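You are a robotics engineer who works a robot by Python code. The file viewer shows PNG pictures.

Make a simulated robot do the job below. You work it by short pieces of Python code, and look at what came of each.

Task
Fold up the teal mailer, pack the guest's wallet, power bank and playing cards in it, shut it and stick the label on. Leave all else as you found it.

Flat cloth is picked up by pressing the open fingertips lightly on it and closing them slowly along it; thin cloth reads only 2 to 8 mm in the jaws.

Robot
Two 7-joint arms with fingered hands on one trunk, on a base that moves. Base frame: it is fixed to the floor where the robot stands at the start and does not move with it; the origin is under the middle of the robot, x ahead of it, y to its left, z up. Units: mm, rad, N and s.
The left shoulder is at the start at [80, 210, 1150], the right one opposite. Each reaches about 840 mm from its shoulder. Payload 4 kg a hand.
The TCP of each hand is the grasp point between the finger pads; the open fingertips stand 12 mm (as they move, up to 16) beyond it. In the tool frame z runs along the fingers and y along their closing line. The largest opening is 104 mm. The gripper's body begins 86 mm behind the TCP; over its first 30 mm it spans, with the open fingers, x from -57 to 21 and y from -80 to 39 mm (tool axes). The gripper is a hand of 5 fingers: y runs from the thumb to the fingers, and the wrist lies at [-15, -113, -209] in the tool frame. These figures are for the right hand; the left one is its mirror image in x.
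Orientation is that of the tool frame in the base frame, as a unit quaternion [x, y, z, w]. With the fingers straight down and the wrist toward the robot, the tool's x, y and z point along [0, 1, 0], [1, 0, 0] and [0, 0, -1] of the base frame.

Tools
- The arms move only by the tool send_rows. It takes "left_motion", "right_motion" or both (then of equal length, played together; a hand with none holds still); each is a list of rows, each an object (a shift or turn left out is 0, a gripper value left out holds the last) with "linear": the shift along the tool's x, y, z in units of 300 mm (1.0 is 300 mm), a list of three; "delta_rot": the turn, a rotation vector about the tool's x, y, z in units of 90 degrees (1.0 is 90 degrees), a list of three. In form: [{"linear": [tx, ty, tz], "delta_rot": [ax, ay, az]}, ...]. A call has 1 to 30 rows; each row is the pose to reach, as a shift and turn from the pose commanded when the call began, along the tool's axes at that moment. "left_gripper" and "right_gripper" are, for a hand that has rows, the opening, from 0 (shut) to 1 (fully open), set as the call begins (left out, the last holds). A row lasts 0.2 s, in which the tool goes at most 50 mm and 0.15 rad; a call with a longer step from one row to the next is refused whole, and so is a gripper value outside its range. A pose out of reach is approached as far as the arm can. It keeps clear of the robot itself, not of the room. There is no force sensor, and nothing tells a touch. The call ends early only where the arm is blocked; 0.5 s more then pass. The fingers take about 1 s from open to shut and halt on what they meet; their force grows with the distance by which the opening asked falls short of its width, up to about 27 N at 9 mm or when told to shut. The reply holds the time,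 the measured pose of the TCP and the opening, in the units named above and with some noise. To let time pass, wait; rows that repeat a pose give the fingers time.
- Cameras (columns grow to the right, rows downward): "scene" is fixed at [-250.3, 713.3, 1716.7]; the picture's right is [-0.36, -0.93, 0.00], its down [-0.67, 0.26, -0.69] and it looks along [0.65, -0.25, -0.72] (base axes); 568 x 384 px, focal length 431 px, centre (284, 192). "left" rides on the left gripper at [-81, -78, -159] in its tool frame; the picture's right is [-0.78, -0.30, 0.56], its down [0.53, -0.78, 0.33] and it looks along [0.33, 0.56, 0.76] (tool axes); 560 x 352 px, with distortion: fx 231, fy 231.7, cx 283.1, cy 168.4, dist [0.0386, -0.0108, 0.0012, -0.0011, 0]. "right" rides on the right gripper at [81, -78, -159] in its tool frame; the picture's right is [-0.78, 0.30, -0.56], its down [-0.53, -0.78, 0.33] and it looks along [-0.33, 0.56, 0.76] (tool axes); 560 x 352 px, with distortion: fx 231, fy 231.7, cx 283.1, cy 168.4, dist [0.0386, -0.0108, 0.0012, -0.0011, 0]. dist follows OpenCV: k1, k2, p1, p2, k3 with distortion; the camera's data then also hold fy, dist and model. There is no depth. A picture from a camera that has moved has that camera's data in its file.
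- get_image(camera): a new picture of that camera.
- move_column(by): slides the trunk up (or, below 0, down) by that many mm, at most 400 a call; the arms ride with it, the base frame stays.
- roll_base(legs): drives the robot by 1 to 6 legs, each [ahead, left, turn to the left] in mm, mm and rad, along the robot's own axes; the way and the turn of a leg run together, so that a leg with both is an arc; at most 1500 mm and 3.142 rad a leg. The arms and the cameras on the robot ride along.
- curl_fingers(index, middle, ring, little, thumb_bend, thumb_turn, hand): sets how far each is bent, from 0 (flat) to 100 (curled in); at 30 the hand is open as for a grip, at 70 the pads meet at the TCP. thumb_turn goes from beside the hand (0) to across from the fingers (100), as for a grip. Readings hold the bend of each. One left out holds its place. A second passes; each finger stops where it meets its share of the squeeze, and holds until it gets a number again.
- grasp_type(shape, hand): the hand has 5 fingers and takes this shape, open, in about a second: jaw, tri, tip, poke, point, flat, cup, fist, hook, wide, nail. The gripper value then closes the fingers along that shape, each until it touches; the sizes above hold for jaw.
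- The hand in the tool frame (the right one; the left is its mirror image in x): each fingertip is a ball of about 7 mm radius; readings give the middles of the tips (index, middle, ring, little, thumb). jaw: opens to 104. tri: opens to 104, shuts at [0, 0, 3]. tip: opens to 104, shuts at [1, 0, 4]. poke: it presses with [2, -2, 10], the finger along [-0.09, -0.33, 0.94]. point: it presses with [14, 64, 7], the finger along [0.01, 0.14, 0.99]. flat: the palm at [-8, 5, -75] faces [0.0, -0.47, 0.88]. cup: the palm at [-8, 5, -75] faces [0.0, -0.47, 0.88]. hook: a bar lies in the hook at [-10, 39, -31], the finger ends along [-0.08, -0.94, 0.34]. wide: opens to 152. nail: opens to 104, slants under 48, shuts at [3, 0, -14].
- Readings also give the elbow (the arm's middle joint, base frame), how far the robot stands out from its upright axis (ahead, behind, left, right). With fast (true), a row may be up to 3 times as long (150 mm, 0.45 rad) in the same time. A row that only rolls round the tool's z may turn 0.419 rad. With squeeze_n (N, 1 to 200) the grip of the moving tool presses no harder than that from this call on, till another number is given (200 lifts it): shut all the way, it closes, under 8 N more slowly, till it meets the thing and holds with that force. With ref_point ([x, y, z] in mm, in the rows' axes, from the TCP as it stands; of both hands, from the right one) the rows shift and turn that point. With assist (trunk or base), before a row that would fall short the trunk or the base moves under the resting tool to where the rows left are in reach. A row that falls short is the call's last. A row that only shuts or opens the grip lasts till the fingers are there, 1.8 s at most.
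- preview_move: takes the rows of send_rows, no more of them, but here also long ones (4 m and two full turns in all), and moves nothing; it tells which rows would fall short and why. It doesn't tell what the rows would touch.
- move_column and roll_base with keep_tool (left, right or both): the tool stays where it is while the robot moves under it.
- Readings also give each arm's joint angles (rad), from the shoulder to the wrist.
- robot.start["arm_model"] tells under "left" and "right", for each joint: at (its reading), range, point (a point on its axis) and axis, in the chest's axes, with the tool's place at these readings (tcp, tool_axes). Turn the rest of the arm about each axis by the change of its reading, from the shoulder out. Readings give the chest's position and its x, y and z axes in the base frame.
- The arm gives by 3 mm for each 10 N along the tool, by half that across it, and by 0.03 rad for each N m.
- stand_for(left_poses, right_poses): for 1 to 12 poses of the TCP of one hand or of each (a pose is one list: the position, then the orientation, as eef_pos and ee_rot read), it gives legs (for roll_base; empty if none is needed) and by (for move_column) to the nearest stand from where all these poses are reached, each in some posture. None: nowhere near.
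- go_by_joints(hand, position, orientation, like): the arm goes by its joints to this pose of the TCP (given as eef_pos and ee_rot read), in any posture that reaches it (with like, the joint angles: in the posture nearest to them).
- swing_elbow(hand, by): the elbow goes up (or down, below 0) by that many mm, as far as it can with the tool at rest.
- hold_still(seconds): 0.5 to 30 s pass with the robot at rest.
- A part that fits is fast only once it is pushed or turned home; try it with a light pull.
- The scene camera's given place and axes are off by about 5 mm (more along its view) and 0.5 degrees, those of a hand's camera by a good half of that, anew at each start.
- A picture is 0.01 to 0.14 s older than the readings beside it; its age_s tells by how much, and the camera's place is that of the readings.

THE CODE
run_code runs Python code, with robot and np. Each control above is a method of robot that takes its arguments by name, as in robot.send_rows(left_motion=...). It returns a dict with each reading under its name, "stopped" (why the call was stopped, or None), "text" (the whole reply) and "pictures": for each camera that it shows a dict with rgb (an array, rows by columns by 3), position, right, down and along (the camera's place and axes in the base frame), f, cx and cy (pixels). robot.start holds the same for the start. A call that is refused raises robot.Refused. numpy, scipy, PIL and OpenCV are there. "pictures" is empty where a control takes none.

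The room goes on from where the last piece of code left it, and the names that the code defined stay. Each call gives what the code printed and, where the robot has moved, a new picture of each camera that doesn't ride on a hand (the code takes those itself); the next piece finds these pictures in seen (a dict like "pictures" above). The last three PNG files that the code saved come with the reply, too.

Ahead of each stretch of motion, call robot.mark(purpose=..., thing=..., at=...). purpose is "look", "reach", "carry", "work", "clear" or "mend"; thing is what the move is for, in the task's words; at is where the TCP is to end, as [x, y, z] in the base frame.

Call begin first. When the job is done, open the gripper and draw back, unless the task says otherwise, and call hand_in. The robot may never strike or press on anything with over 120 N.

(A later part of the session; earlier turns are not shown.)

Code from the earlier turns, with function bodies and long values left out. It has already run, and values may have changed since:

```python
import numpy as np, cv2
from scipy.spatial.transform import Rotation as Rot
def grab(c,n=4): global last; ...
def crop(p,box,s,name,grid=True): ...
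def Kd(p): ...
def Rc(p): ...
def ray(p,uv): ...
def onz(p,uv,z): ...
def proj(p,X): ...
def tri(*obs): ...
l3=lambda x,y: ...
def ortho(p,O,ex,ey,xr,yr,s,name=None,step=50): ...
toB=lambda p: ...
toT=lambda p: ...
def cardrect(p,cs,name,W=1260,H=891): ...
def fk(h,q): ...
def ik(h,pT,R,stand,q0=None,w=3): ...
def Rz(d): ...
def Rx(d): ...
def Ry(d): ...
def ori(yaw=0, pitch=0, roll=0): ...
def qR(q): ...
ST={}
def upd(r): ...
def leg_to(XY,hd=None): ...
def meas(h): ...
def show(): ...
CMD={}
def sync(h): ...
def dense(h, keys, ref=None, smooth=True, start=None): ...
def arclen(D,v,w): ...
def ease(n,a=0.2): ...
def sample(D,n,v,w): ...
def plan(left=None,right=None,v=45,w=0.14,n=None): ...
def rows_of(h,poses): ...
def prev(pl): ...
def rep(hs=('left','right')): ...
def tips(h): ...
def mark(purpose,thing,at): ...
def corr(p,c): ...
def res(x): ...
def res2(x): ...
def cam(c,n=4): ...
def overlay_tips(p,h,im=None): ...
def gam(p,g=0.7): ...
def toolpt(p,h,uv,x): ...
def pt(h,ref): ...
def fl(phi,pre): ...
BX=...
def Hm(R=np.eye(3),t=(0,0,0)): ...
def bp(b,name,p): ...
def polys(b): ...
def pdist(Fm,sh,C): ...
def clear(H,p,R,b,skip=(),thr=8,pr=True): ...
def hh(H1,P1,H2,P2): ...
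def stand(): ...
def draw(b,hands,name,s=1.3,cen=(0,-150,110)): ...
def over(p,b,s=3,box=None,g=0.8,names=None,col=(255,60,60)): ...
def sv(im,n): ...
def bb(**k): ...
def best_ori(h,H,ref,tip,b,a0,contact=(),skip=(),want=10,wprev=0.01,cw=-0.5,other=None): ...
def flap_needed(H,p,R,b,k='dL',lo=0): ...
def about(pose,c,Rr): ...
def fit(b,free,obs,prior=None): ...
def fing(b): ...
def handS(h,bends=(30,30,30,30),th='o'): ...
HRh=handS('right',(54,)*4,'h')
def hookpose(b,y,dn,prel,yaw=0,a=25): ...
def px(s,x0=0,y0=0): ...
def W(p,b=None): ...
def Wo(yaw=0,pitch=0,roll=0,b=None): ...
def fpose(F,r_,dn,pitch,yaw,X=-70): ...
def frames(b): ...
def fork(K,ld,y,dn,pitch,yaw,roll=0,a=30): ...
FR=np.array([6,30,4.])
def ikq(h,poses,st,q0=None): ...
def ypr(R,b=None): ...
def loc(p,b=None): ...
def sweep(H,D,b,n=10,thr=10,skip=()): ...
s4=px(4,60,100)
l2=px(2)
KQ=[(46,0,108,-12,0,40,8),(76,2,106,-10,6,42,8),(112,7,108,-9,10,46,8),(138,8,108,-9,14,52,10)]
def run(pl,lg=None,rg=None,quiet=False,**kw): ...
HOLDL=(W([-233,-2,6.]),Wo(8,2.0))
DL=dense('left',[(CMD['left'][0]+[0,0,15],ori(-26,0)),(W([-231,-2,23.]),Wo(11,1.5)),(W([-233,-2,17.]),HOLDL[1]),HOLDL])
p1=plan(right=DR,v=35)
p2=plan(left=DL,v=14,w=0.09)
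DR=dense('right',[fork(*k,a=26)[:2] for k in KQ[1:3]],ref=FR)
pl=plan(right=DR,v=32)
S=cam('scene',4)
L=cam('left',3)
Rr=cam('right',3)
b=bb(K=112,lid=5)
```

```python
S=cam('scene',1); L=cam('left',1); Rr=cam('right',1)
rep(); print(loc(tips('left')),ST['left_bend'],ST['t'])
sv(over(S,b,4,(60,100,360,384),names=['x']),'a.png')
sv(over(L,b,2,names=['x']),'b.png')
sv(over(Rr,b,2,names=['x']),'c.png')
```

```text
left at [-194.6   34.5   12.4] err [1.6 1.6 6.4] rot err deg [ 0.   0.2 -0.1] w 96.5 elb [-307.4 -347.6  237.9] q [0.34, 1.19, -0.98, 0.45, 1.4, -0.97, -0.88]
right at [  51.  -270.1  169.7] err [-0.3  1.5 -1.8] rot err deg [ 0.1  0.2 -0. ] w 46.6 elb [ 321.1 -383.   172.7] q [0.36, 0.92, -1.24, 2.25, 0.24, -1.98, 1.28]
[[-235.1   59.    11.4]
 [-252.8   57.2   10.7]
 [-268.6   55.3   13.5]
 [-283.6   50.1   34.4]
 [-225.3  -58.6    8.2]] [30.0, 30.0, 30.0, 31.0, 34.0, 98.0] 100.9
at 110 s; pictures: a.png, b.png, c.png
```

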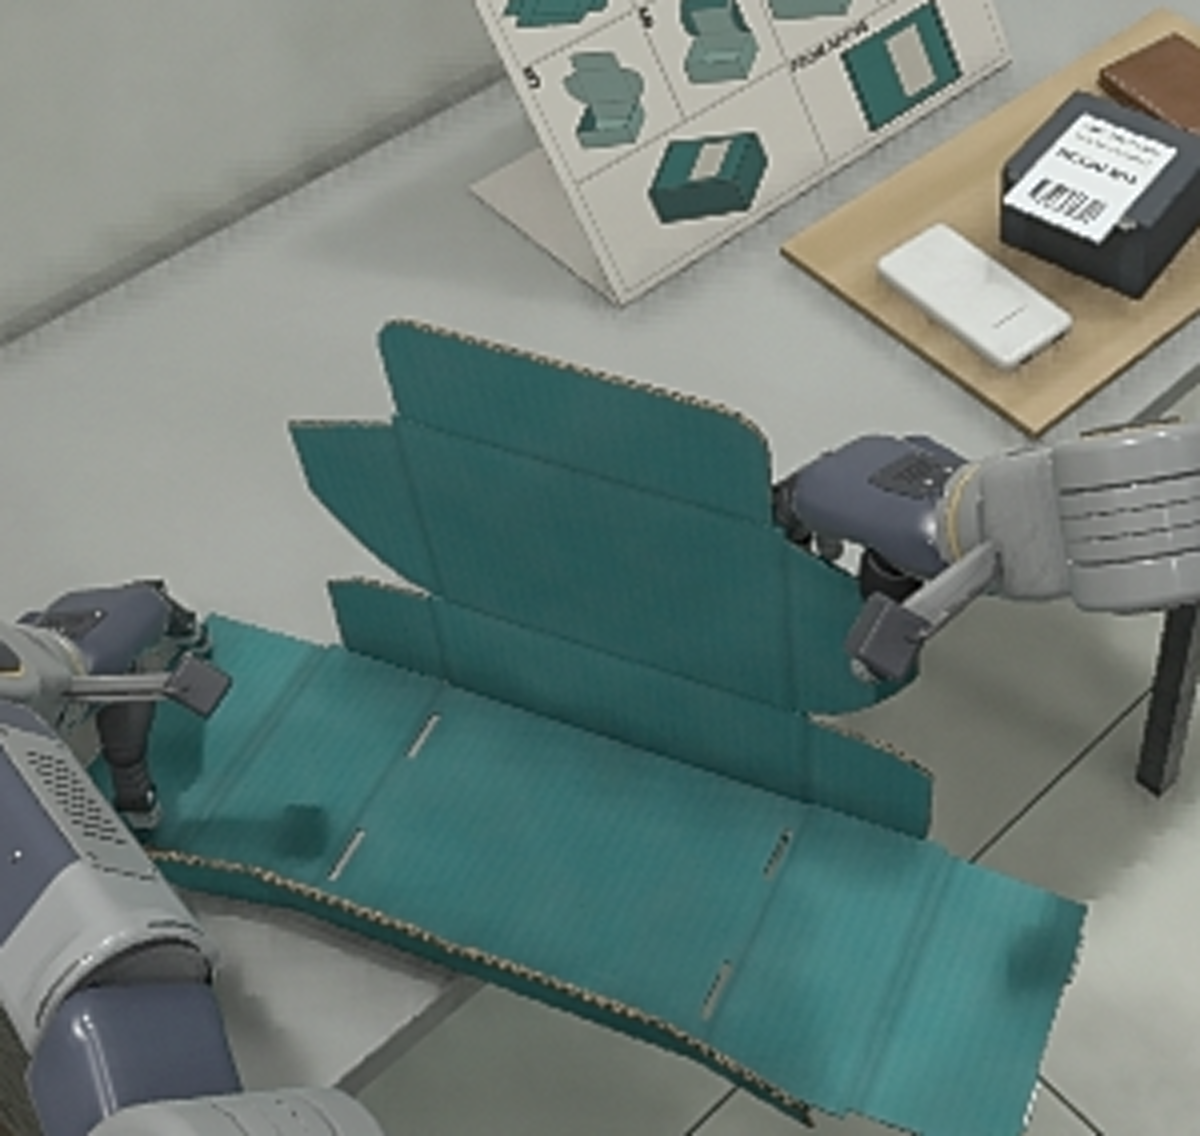

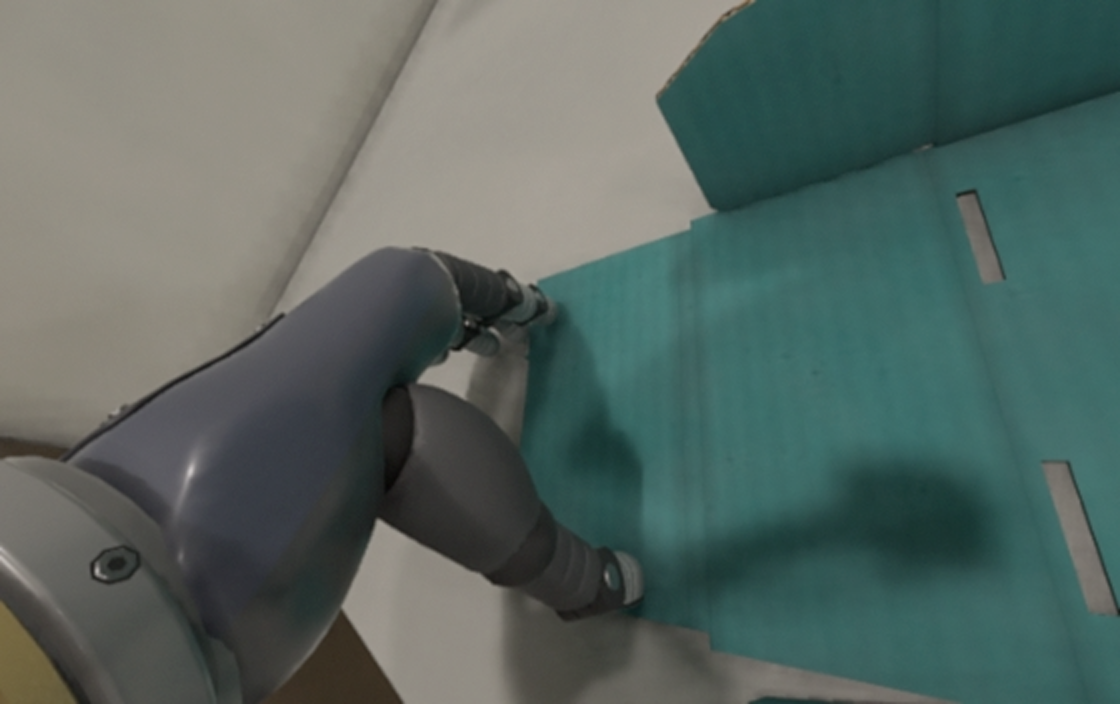

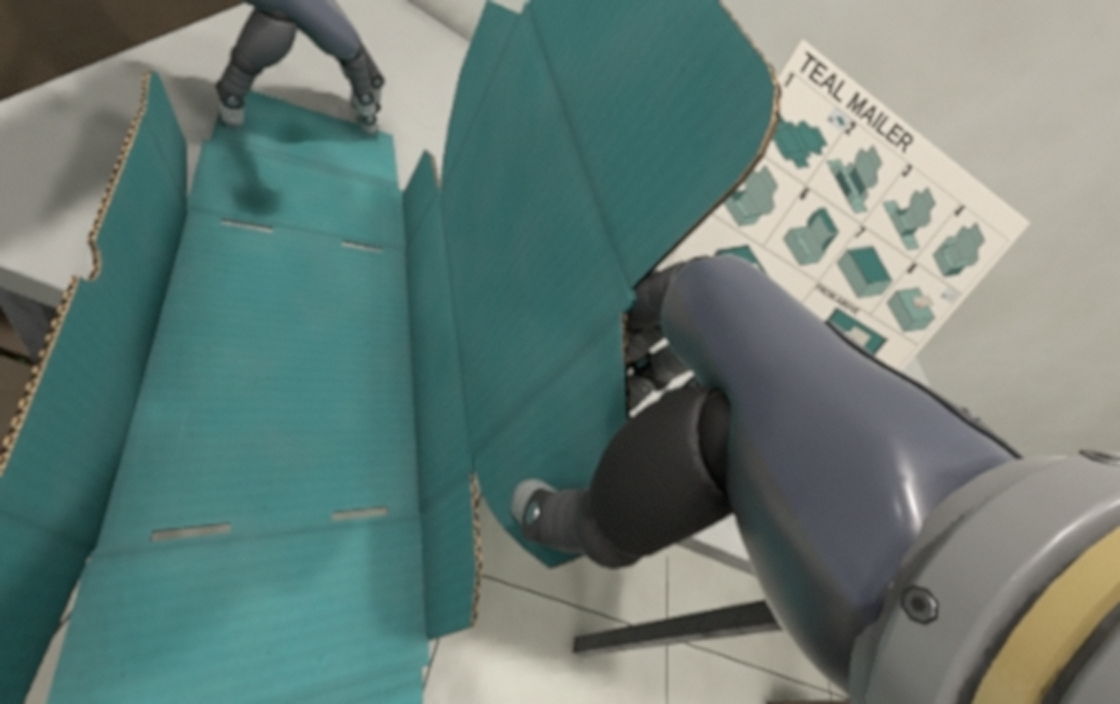

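```python
obs=[(S,'floor',(-112,-41),s4(347,853)),(S,'floor',(-112,41),s4(424,736)),(S,'floor',(112,41),s4(778,853)),(S,'floor',(112,-41),s4(718,990)),
(S,'lid',(-107.5,149),s4(397,413)),(S,'dL',(-70,117),s4(289,423)),(S,'K',(107.5,79),s4(795,712)),
(L,'floor',(-112,41),l2(981,236)),(Rr,'floor',(112,-41),l2(192,532)),(Rr,'floor',(112,41),l2(360,513)),(Rr,'floor',(-112,-41),l2(247,226)),(Rr,'floor',(-112,41),l2(362,245))]
b=fit(bb(x=-100,y=-195,yaw=-67,K=80,lid=1),['x','y','yaw','K'],obs)
BX.update({k:b[k] for k in('x','y','yaw','K')})
print(loc(tips('right')),ypr(meas('right')[1],BX))
if abs(b['yaw']+67)<8:
    DR=dense('right',[fork(60,0,107,-12,4,50,8,a=26)[:2],fork(42,0,108,-13,-2,36,8,a=26)[:2]],ref=FR)
    mark('mend','teal mailer',DR[0][-1])
    run(plan(right=DR,v=42))
S=cam('scene',1); L=cam('left',1); Rr=cam('right',1)
b=bb(K=44)
sv(over(S,b,4,(60,100,360,384)),'a.png')
sv(over(L,b,2),'b.png')
sv(over(Rr,b,2),'c.png')
```

```text
{'x': -82.7, 'y': -189.7, 'yaw': -65.7, 'K': 85.7} rms 0.43
[[ 97.4  98.4 171.1]
 [107.2 113.4 169.8]
 [114.3 127.6 170.8]
 [122.1 142.9 181.4]
 [154.7  74.9 161.4]] [62.6 10.1  8.2]
right at [ 168.3 -246.1  120.1] err [ 0.8  2.3 -1. ] rot err deg [0.  0.4 0.2] w 47.2 elb [ 378.9 -452.9  150.8] q [0.74, 0.82, -1.26, 2.17, 0.32, -1.98, 1.35]
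at 113 s; pictures: scene, a.png, b.png, c.png
```

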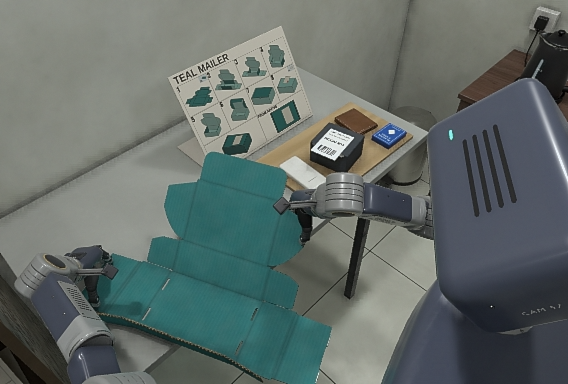

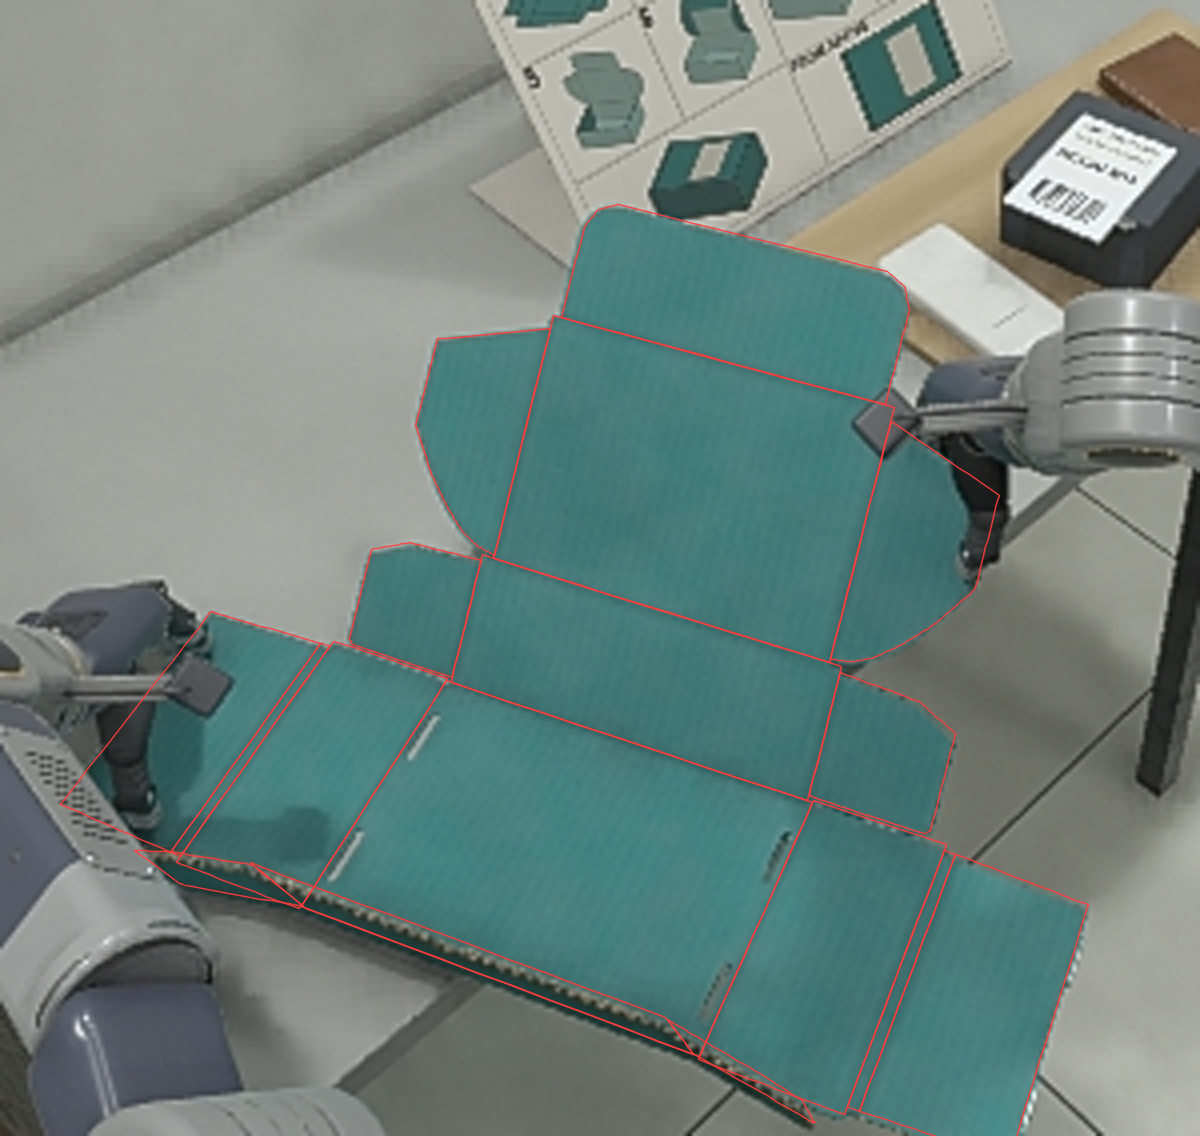

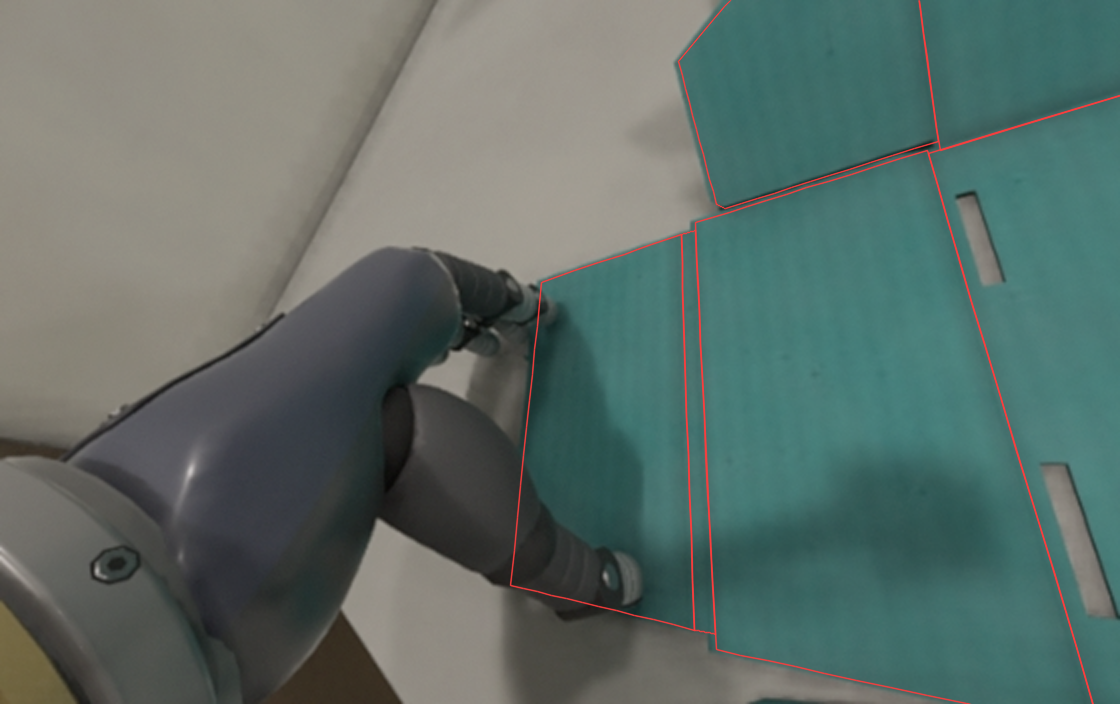

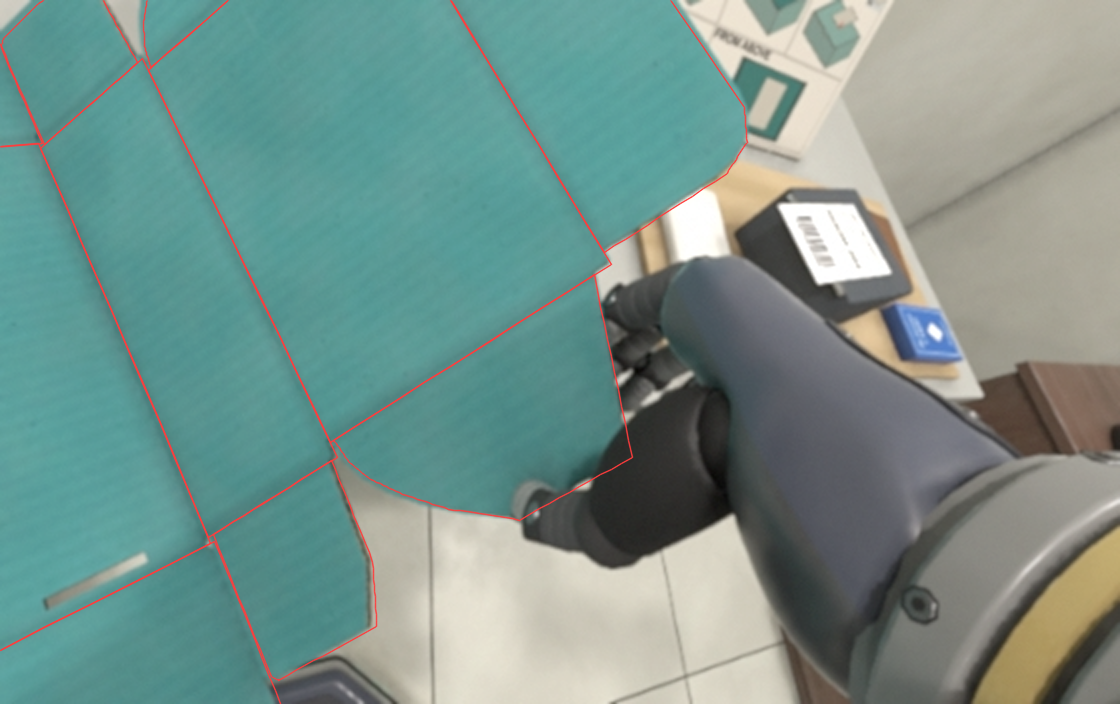

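```python
def avg(n=8):
    A={h:[] for h in('left','right')}
    for i in range(n):
        r=robot.get_image(camera='scene'); 
        if 'left_eef_pos' in r: upd(r)
        else: return print('no readings',r.keys())
        for h in A: p,R=meas(h); A[h].append(np.r_[p-CMD[h][0],np.degrees(Rot.from_matrix(CMD[h][1].T@R).as_rotvec()),tips(h)[:,2]])
    for h in A: print(h,'err,rot(tool),tip z',np.round(np.mean(A[h],0),2).tolist(),'sd',np.std(A[h],0)[[2,3]],ST[h+'_bend'])
    print('t',ST['t'])
avg()
print(loc(tips('left')),tips('left')[4],ypr(meas('left')[1],BX))
def Rfrom(y,z):
    y=np.array(y,float); y/=np.linalg.norm(y); z=np.array(z,float); z=z-y*(y@z); z/=np.linalg.norm(z); return np.c_[np.cross(y,z),y,z]
def flap_pinch(b,phi,mis=0,a=42,y=100,dn=0):
    F=frames(b)['dR'][:3,:3]; z=-np.cos(np.radians(phi))*F[:,1]-np.sin(np.radians(phi))*F[:,0]
    R=Rfrom(-F[:,2],z)@Rx(mis)
    return bp(b,'dR',(a,y,dn)),R
for mis in (0,20,-20):
    P=flap_pinch(bb(K=33),45,mis); print(mis,ypr(P[1],BX),clear(HRh,*P,bb(K=33),thr=25), clear(handS('right',(70,)*4,'c'),*P,bb(K=33),thr=25))
```

```text
no readings dict_keys(['stopped', 'text', 'taken', 'pictures'])
[[-268.3   46.1   11.5]
 [-284.8   39.3   10.8]
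 [-299.4   32.9   13.6]
 [-312.3   23.7   34.5]
 [-226.1  -61.9   10. ]] [-232.1   -9.    10. ] [24.7  1.7  0.2]
0 [-40.  -65.3  22.7] dR:16(thenar) dR:-2(middle3)
20 [-40.  -85.3  22.7] dR:13(thumb2) dR:-3(middle3)
-20 [-40.  -45.3  22.7] dR:14(middle1) dR:-3(thumb3)
at 115 s; pictures: none, as the robot has not moved
```

```python
S=cam('scene',2); sv(over(S,bb(K=44),4,(60,100,360,384)),'a.png')
HC=handS('right',(70,)*4,'c')
PV=np.array([-232.1,-9.0,0]); PL=loc(PV); PL[2]=0
def swung(yaw,**k):
    c=PV-Rz(yaw)@PL; return bb(x=c[0],y=c[1],yaw=yaw,**k)
q0=ST['right_joint angles']
for phi,mis in ((25,-25),(45,-25),(60,-15),(75,-10)):
    b1=swung(-65.7,K=34); b2=swung(-38,K=32)
    P1=flap_pinch(b1,phi,mis,a=45,y=104); P2=flap_pinch(b2,phi,mis,a=45,y=104)
    print(phi,mis,'turn',np.degrees(Rot.from_matrix(CMD['right'][1].T@P1[1]).magnitude()).round(),ypr(P1[1],b1),P1[0],P2[0],'|',clear(HRh,*P1,b1,thr=25),'|',clear(HC,*P1,b1,thr=25))
    ikq('right',[('p1',P1),('p2',P2)],stand(),q0)
print(b2['x'],b2['y'])
```

```text
25 -25 turn 59.0 [-21.1 -33.6  13.7] [ 188.1 -234.7  103.8] [247.  -10.8  98.5] | dR:14(middle2) | dR:-3(thumb3)
   p1 err 0 [0.96, 1.44, -1.6, 1.98, 1.21, -1.51, 2.55] elb [ 479. -444.  320.] wr [ 213. -304.  331.] d 297
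   p2 err 0 [0.47, 1.4, -1.28, 0.68, 1.29, -1.4, 1.21] elb [ 376. -346.  303.] wr [306. -54. 325.] d 552
45 -25 turn 75.0 [-39.7 -39.5  23.3] [ 188.1 -234.7  103.8] [247.  -10.8  98.5] | dR:13(middle2) | dR:-3(thumb3)
   p1 err 0 [1.0, 0.99, -1.46, 2.13, 0.73, -1.77, 2.72] elb [ 446. -482.  192.] wr [ 204. -349.  312.] d 255
   p2 err 0 [0.65, 1.29, -1.25, 0.97, 1.21, -1.28, 1.61] elb [ 413. -382.  271.] wr [319. -99. 308.] d 512
60 -15 turn 89.0 [-55.1 -56.4  29. ] [ 188.1 -234.7  103.8] [247.  -10.8  98.5] | dR:18(ring3) | dR:-2(thumb3)
   p1 err 0 [-0.75, 0.12, 0.79, 2.25, -0.0, -1.74, 1.96] elb [ 199. -593.   59.] wr [ 225. -391.  281.] d 223
   p2 err 0 [-0.27, 1.33, 1.5, 1.06, -0.74, -1.44, 0.7] elb [ 129. -324.  287.] wr [ 356. -127.  276.] d 497
75 -10 turn 101.0 [-72.1 -70.1  32.7] [ 188.1 -234.7  103.8] [247.  -10.8  98.5] | dR:17(little3) | dR:-4(little3)
   p1 err 0 [0.94, -0.27, -0.89, 2.3, -0.06, -1.35, 2.06] elb [ 160. -665.   73.] wr [ 214. -425.  245.] d 209
   p2 err 0 [0.76, 0.86, -0.85, 1.2, 1.02, -1.14, 1.77] elb [ 387. -450.  155.] wr [ 361. -163.  242.] d 472
-15.816528628916956 -99.48096538026087
at 118 s; pictures: a.png
```

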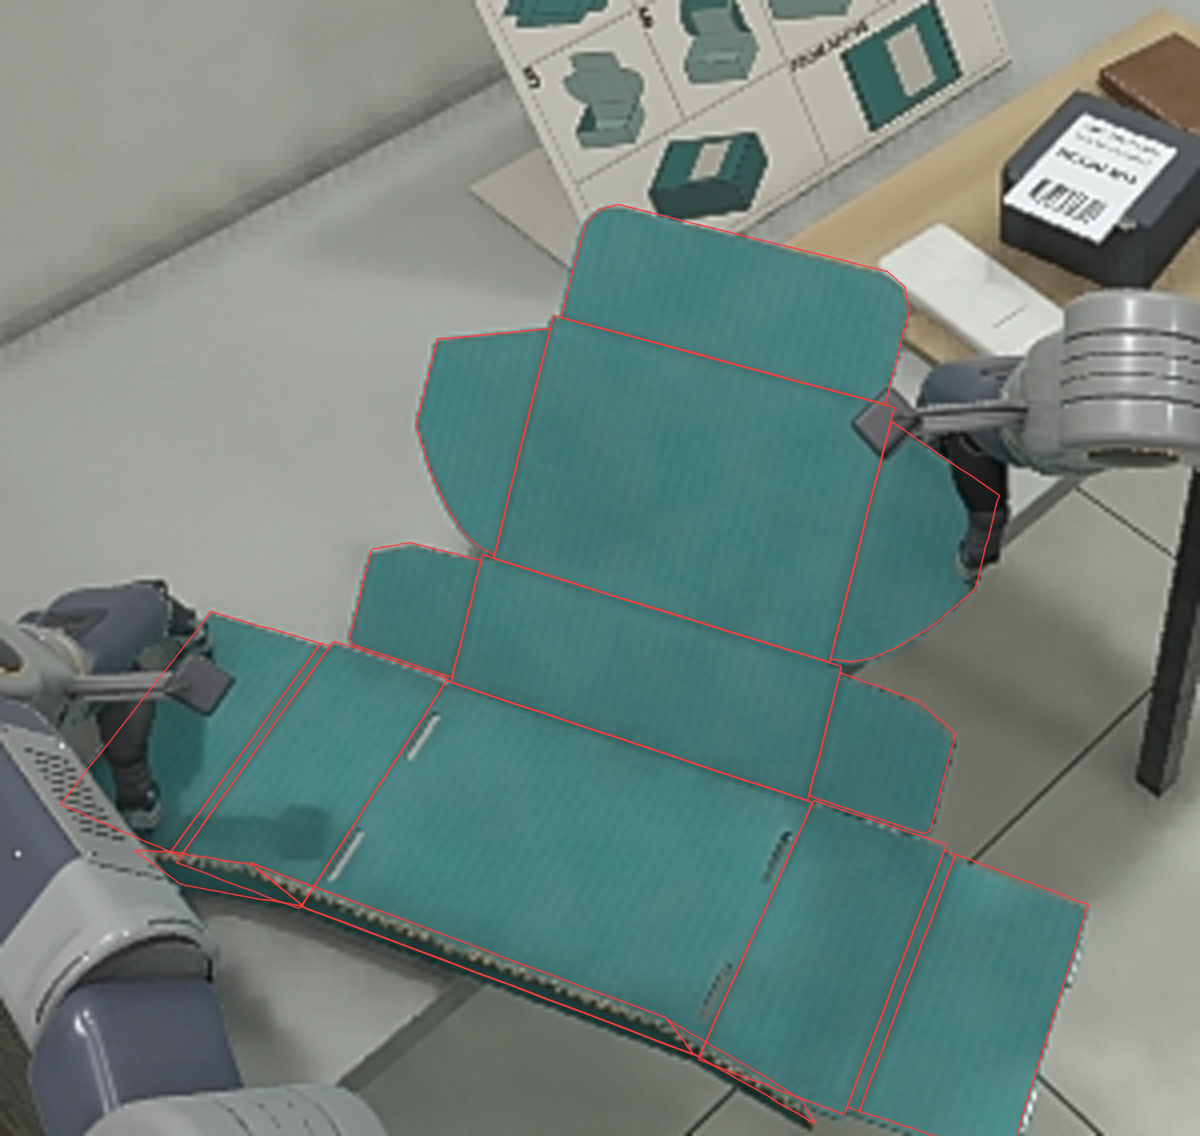

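```python
b1=swung(-65.7,K=36); P1=flap_pinch(b1,15,-27,a=36,y=106)
DR=dense('right',[P1])
for i,K in zip((0,60,130,200,260,330,399),(44,42,39,36,35,35,35)):
    print(i,clear(HRh,DR[0][i],DR[1][i],bb(K=K),thr=14), np.round((np.linalg.inv(frames(bb(K=K))['dR'])@np.r_[DR[0][i]+DR[1][i]@FR,1])[:3]),np.round((np.linalg.inv(frames(bb(K=K))['dR'])@np.r_[DR[0][i]+DR[1][i]@[0,-29,3],1])[:3]))
TH=np.array([0,-59,2.])
pL,RL=CMD['left']; tL=pL+RL@TH
DL=dense('left',[(tL+[0,0,4.0],RL@Rx(-1.5))],ref=TH)
print('left cmd',DL[0][-1],ypr(DL[1][-1],BX),(DL[0][-1]+DL[1][-1]@TH),(DL[0][-1]+DL[1][-1]@[11,59,4]))
pl=plan(left=DL,right=DR,v=35); prev(pl)
```

```text
0 lid:13(index1) dR:-6(index1) [ 26. 107. -20.] [66. 77. 13.]
60 dR:-5(index2) [ 27. 110. -19.] [61. 78. 17.]
130 dR:-5(index2) [ 27. 113. -16.] [55. 79. 24.]
200 dR:-6(index2) [ 29. 115. -12.] [49. 80. 31.]
260 dR:-4(index2) [ 30. 116. -14.] [44. 82. 32.]
330 dR:3(index2) [ 31. 117. -20.] [38. 86. 30.]
399 dR:10(index2) [ 33. 118. -25.] [32. 90. 27.]
left cmd [-196.3   32.8   11.5] [24.6  3.5  0. ] [-234.9  -11.5    5.9] [-165.7   84.6   11.1]
preview 8 rows: every row is in reach
left fingertips at the last pose, as now bent (base frame): [[463.0, 889.0, 854.0], [469.0, 905.0, 854.0], [475.0, 921.0, 857.0], [475.0, 937.0, 877.0], [355.0, 929.0, 849.0]]
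right fingertips at the last pose, as now bent (base frame): [[348.0, 446.0, 936.0], [335.0, 436.0, 932.0], [323.0, 424.0, 933.0], [314.0, 408.0, 940.0], [308.0, 483.0, 963.0]]
at 120 s; pictures: scene
```

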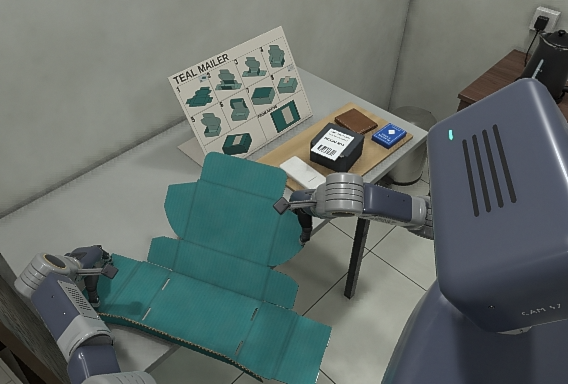

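```python
DL=dense('left',[(tL+[0,0,5.0],RL@Rx(-1.5))],ref=TH)
mark('mend','teal mailer',P1[0])
run(plan(left=DL,right=DR,v=35))
print(loc(tips('left')),ST['left_bend'])
S=cam('scene',2); L=cam('left',1); Rr=cam('right',2)
b=bb(K=35)
sv(over(S,b,4,(60,100,360,384)),'a.png')
sv(over(L,b,2),'b.png')
sv(over(Rr,b,2),'c.png')
```

```text
left at [-195.4   34.9   13.7] err [0.9 2.1 1.2] rot err deg [-0.2 -0.3 -0.2] w 91.8 elb [-313.1 -351.3  229.7] q [0.37, 1.18, -0.97, 0.48, 1.41, -0.97, -0.89]
right at [ 180.8 -226.   109. ] err [-1.7  1.4 -1.2] rot err deg [-0.  0.  0.] w 47.2 elb [ 417.4 -425.6  205.6] q [0.77, 1.06, -1.22, 1.89, 0.9, -2.0, 2.2]
[[-269.6   45.5   14.5]
 [-285.4   37.9   14.9]
 [-300.7   32.4   16.3]
 [-313.6   22.5   37. ]
 [-226.4  -61.7    8.5]] [30.0, 30.0, 30.0, 31.0, 38.0, 97.0]
at 126 s; pictures: scene, a.png, b.png, c.png
```

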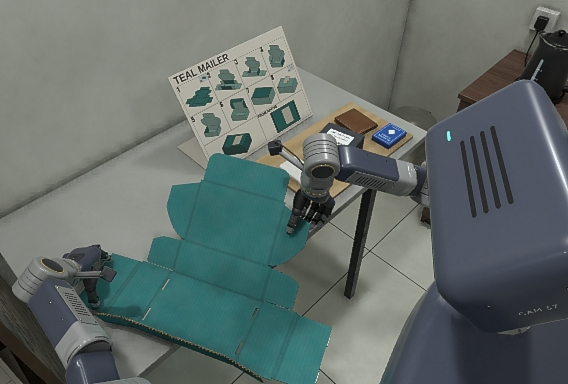

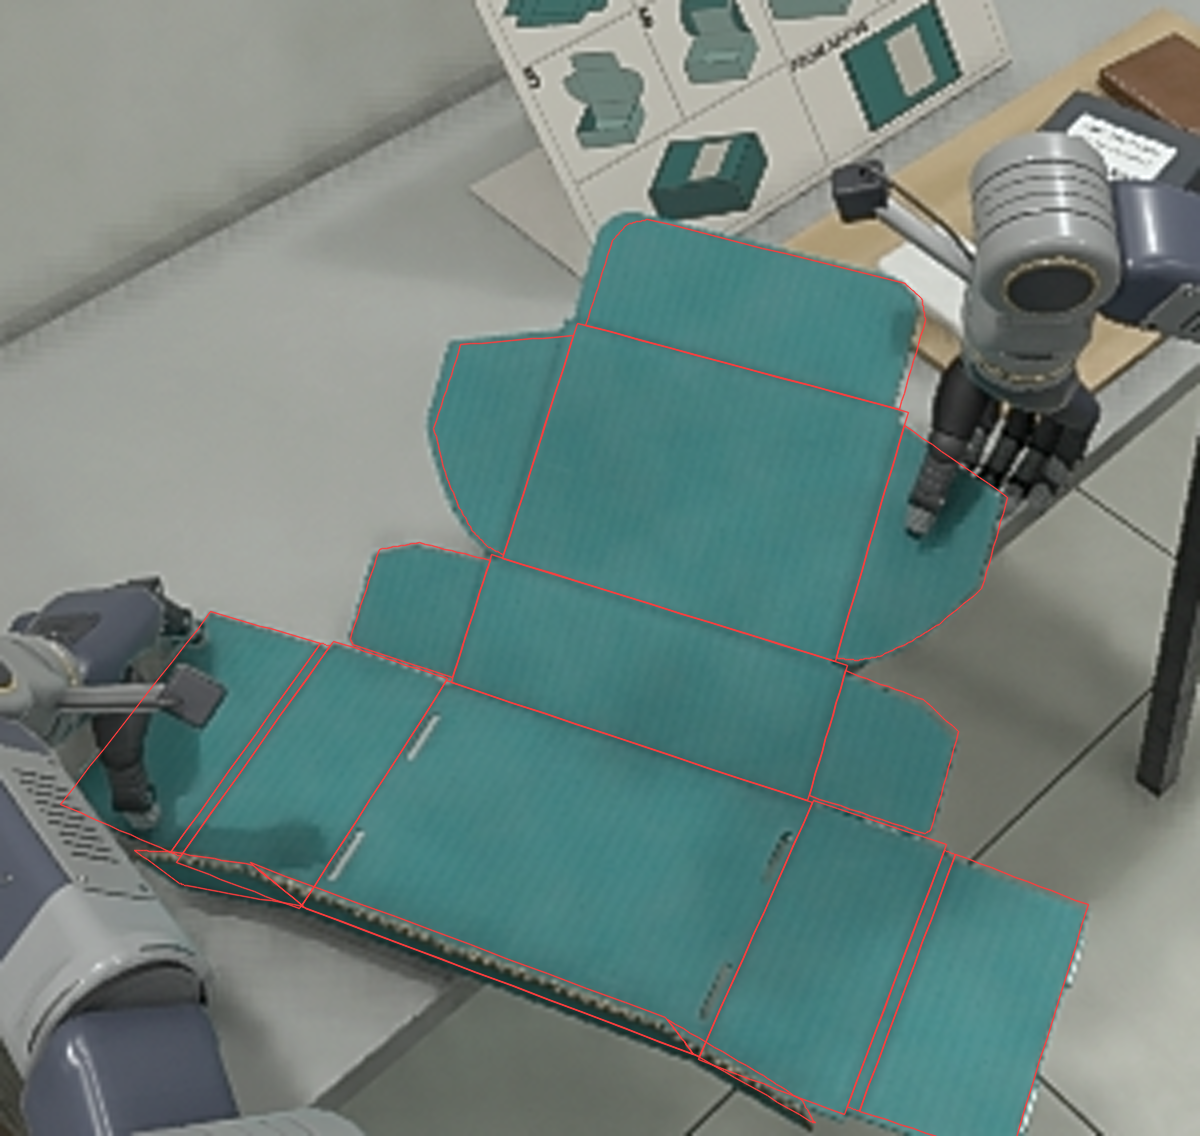

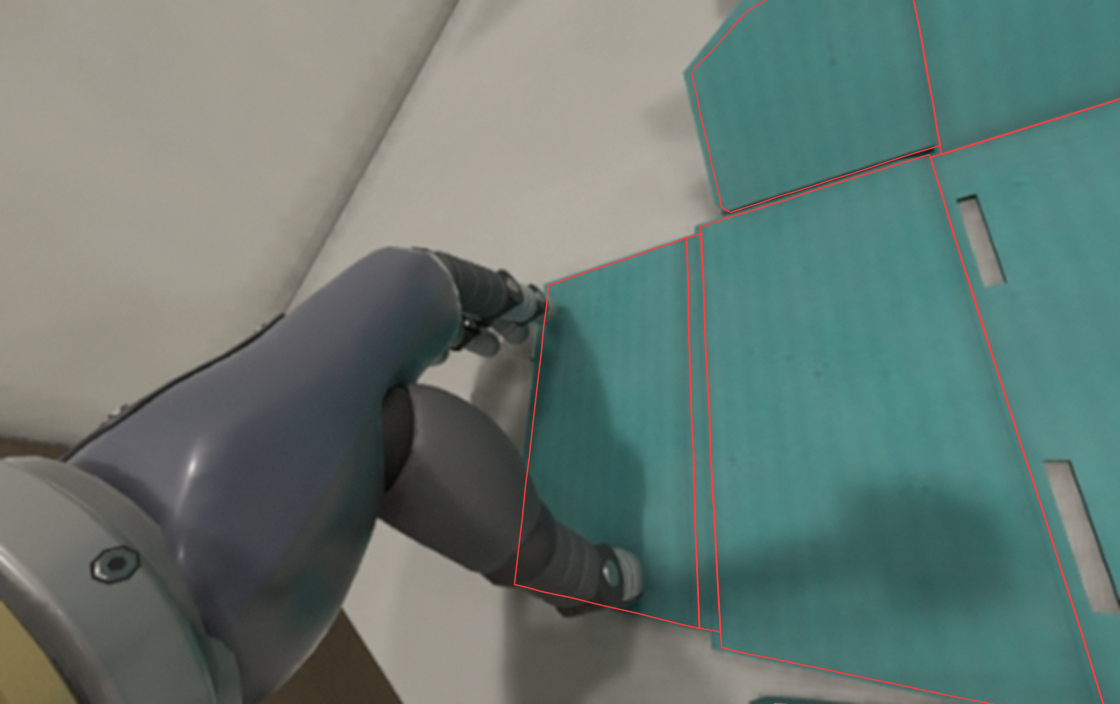

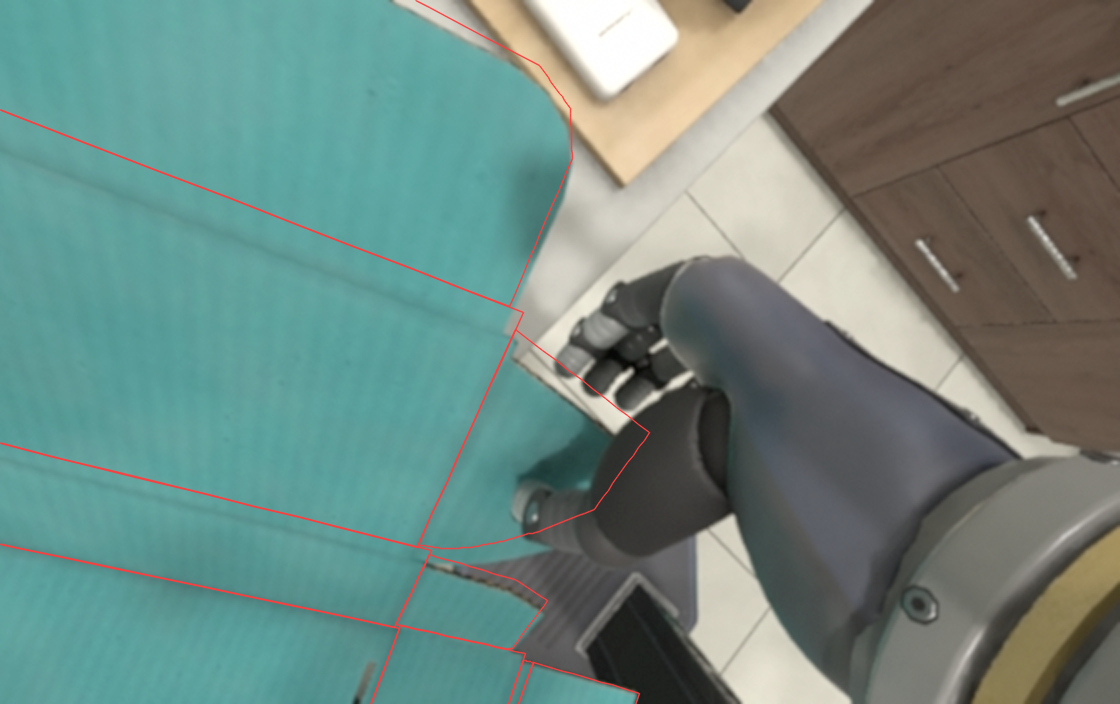

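```python
obs=[(S,'lid',(-107.5,149),s4(565,318)),(S,'dL',(-70,117),s4(449,341)),(Rr,'lid',(107.5,149),l2(519,337)),(Rr,'dR',(0,141),l2(513,355)),(Rr,'K',(107.5,79),l2(420,558)),(Rr,'eKR',(72,62),l2(541,612)),(L,'eKL',(-72,62),l2(684,72))]
b=fit(bb(K=40),['K','lid'],obs)
Fi=np.linalg.inv(frames(b)['dR']); print((np.c_[tips('right'),np.ones(5)]@Fi.T)[:,:3])
sv(over(Rr,b,2),'c.png')
```

```text
{'K': 39.7, 'lid': -0.8} rms 1.37
[[ 30.9 114.7 -39.6]
 [ 48.1 109.9 -39.4]
 [ 64.  109.  -38.6]
 [ 82.2 117.2 -35.4]
 [ 30.5  89.4  16.2]]
at 126 s; pictures: c.png
```

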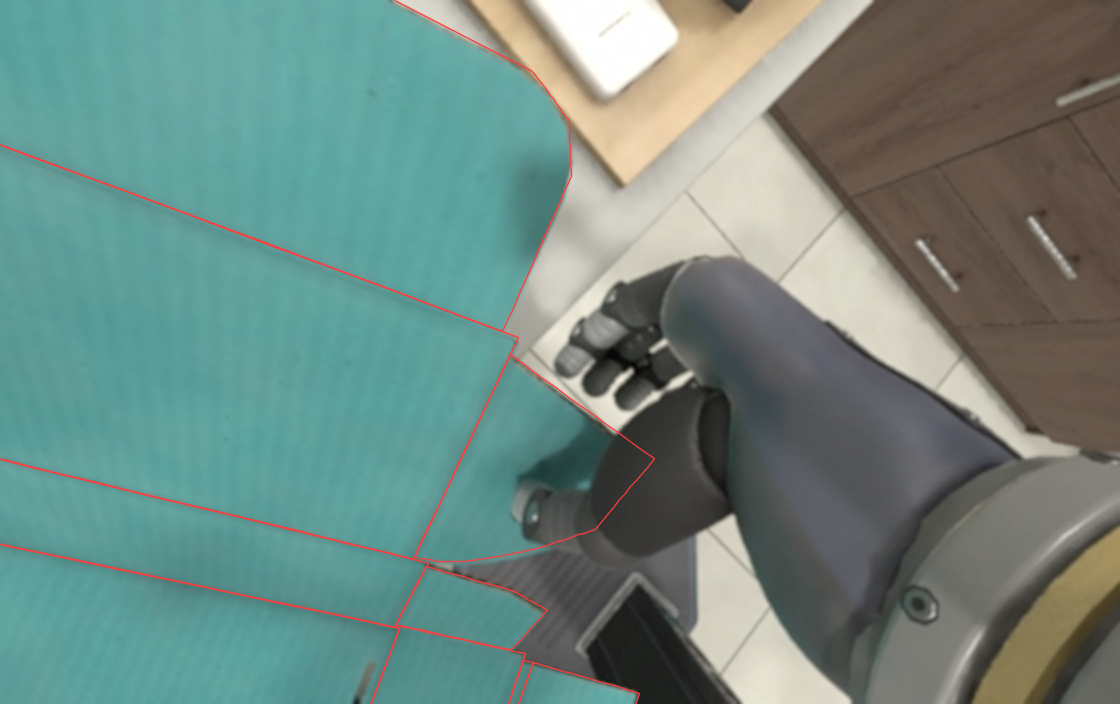

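```python
YT=-38
keys=[flap_pinch(swung(y,K=np.interp(y,[-65.7,-58,YT],[36,34,33])),15+0*(y+65.7),-27,a=36,y=106) for y in np.linspace(-65.7,YT,7)[1:]]
DR=dense('right',keys)
pL,RL=CMD['left']; tL=pL+RL@TH
DL=dense('left',[(tL,Rz(11)@RL)],ref=TH)
pl=plan(left=DL,right=DR,v=25); prev(pl); print(keys[-1][0]); print(polys(swung(YT,K=33))['tuck'])
```

```text
preview 11 rows: every row is in reach
left fingertips at the last pose, as now bent (base frame): [[469.0, 911.0, 855.0], [472.0, 928.0, 855.0], [474.0, 945.0, 858.0], [471.0, 960.0, 878.0], [356.0, 928.0, 850.0]]
right fingertips at the last pose, as now bent (base frame): [[578.0, 497.0, 927.0], [570.0, 482.0, 923.0], [566.0, 466.0, 924.0], [565.0, 447.0, 931.0], [527.0, 511.0, 957.0]]
[239.9  -5.3 102.3]
[[ 68.6 174.3 125.7]
 [229.4  48.7 125.7]
 [257.8  85.  155.6]
 [259.3  96.7 162.2]
 [252.9 108.  165.4]
 [120.5 211.4 165.4]
 [108.  214.9 162.2]
 [ 97.  210.6 155.6]]
at 128 s; pictures: scene
```

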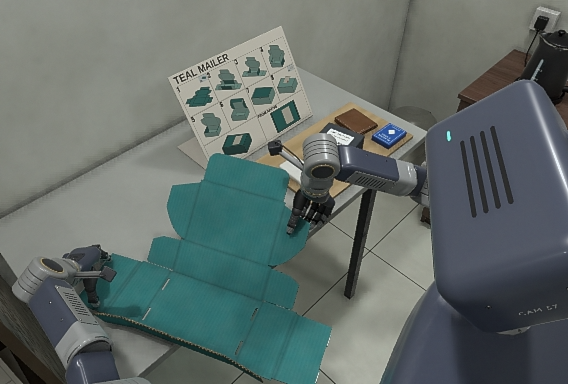

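```python
mark('mend','teal mailer',keys[-1][0])
run({'right':[CMD['right']]},rg=0.0,squeeze_n=8)
print(ST['right_bend'])
if ST['right_width']<12:
    run(pl)
S=cam('scene',2); L=cam('left',1); Rr=cam('right',2)
b=swung(YT,K=33)
sv(over(S,b,4,(60,100,360,384)),'a.png')
sv(over(L,b,2),'b.png')
sv(over(Rr,b,2),'c.png')
```

```text
right at [ 181.2 -225.8  109.2] err [-1.3  1.6 -1. ] rot err deg [0.1 0.1 0. ] w 4.7 elb [ 417.4 -425.6  205.6] q [0.77, 1.06, -1.22, 1.89, 0.9, -2.0, 2.2]
[69.0, 70.0, 70.0, 71.0, 66.0, 100.0]
left at [-204.4   40.4   14. ] err [1.  1.  1.5] rot err deg [-0.3 -0.1 -0.1] w 92.9 elb [-327.3 -361.1  230.3] q [0.42, 1.16, -1.06, 0.6, 1.3, -0.87, -0.58]
right at [240.5  -4.5 101.9] err [ 0.6  0.8 -0.4] rot err deg [-0.1  0.   0.1] w 1.8 elb [ 346.4 -328.5  306. ] q [0.38, 1.41, -1.18, 0.6, 1.13, -1.48, 1.06]
at 137 s; pictures: scene, a.png, b.png, c.png
```

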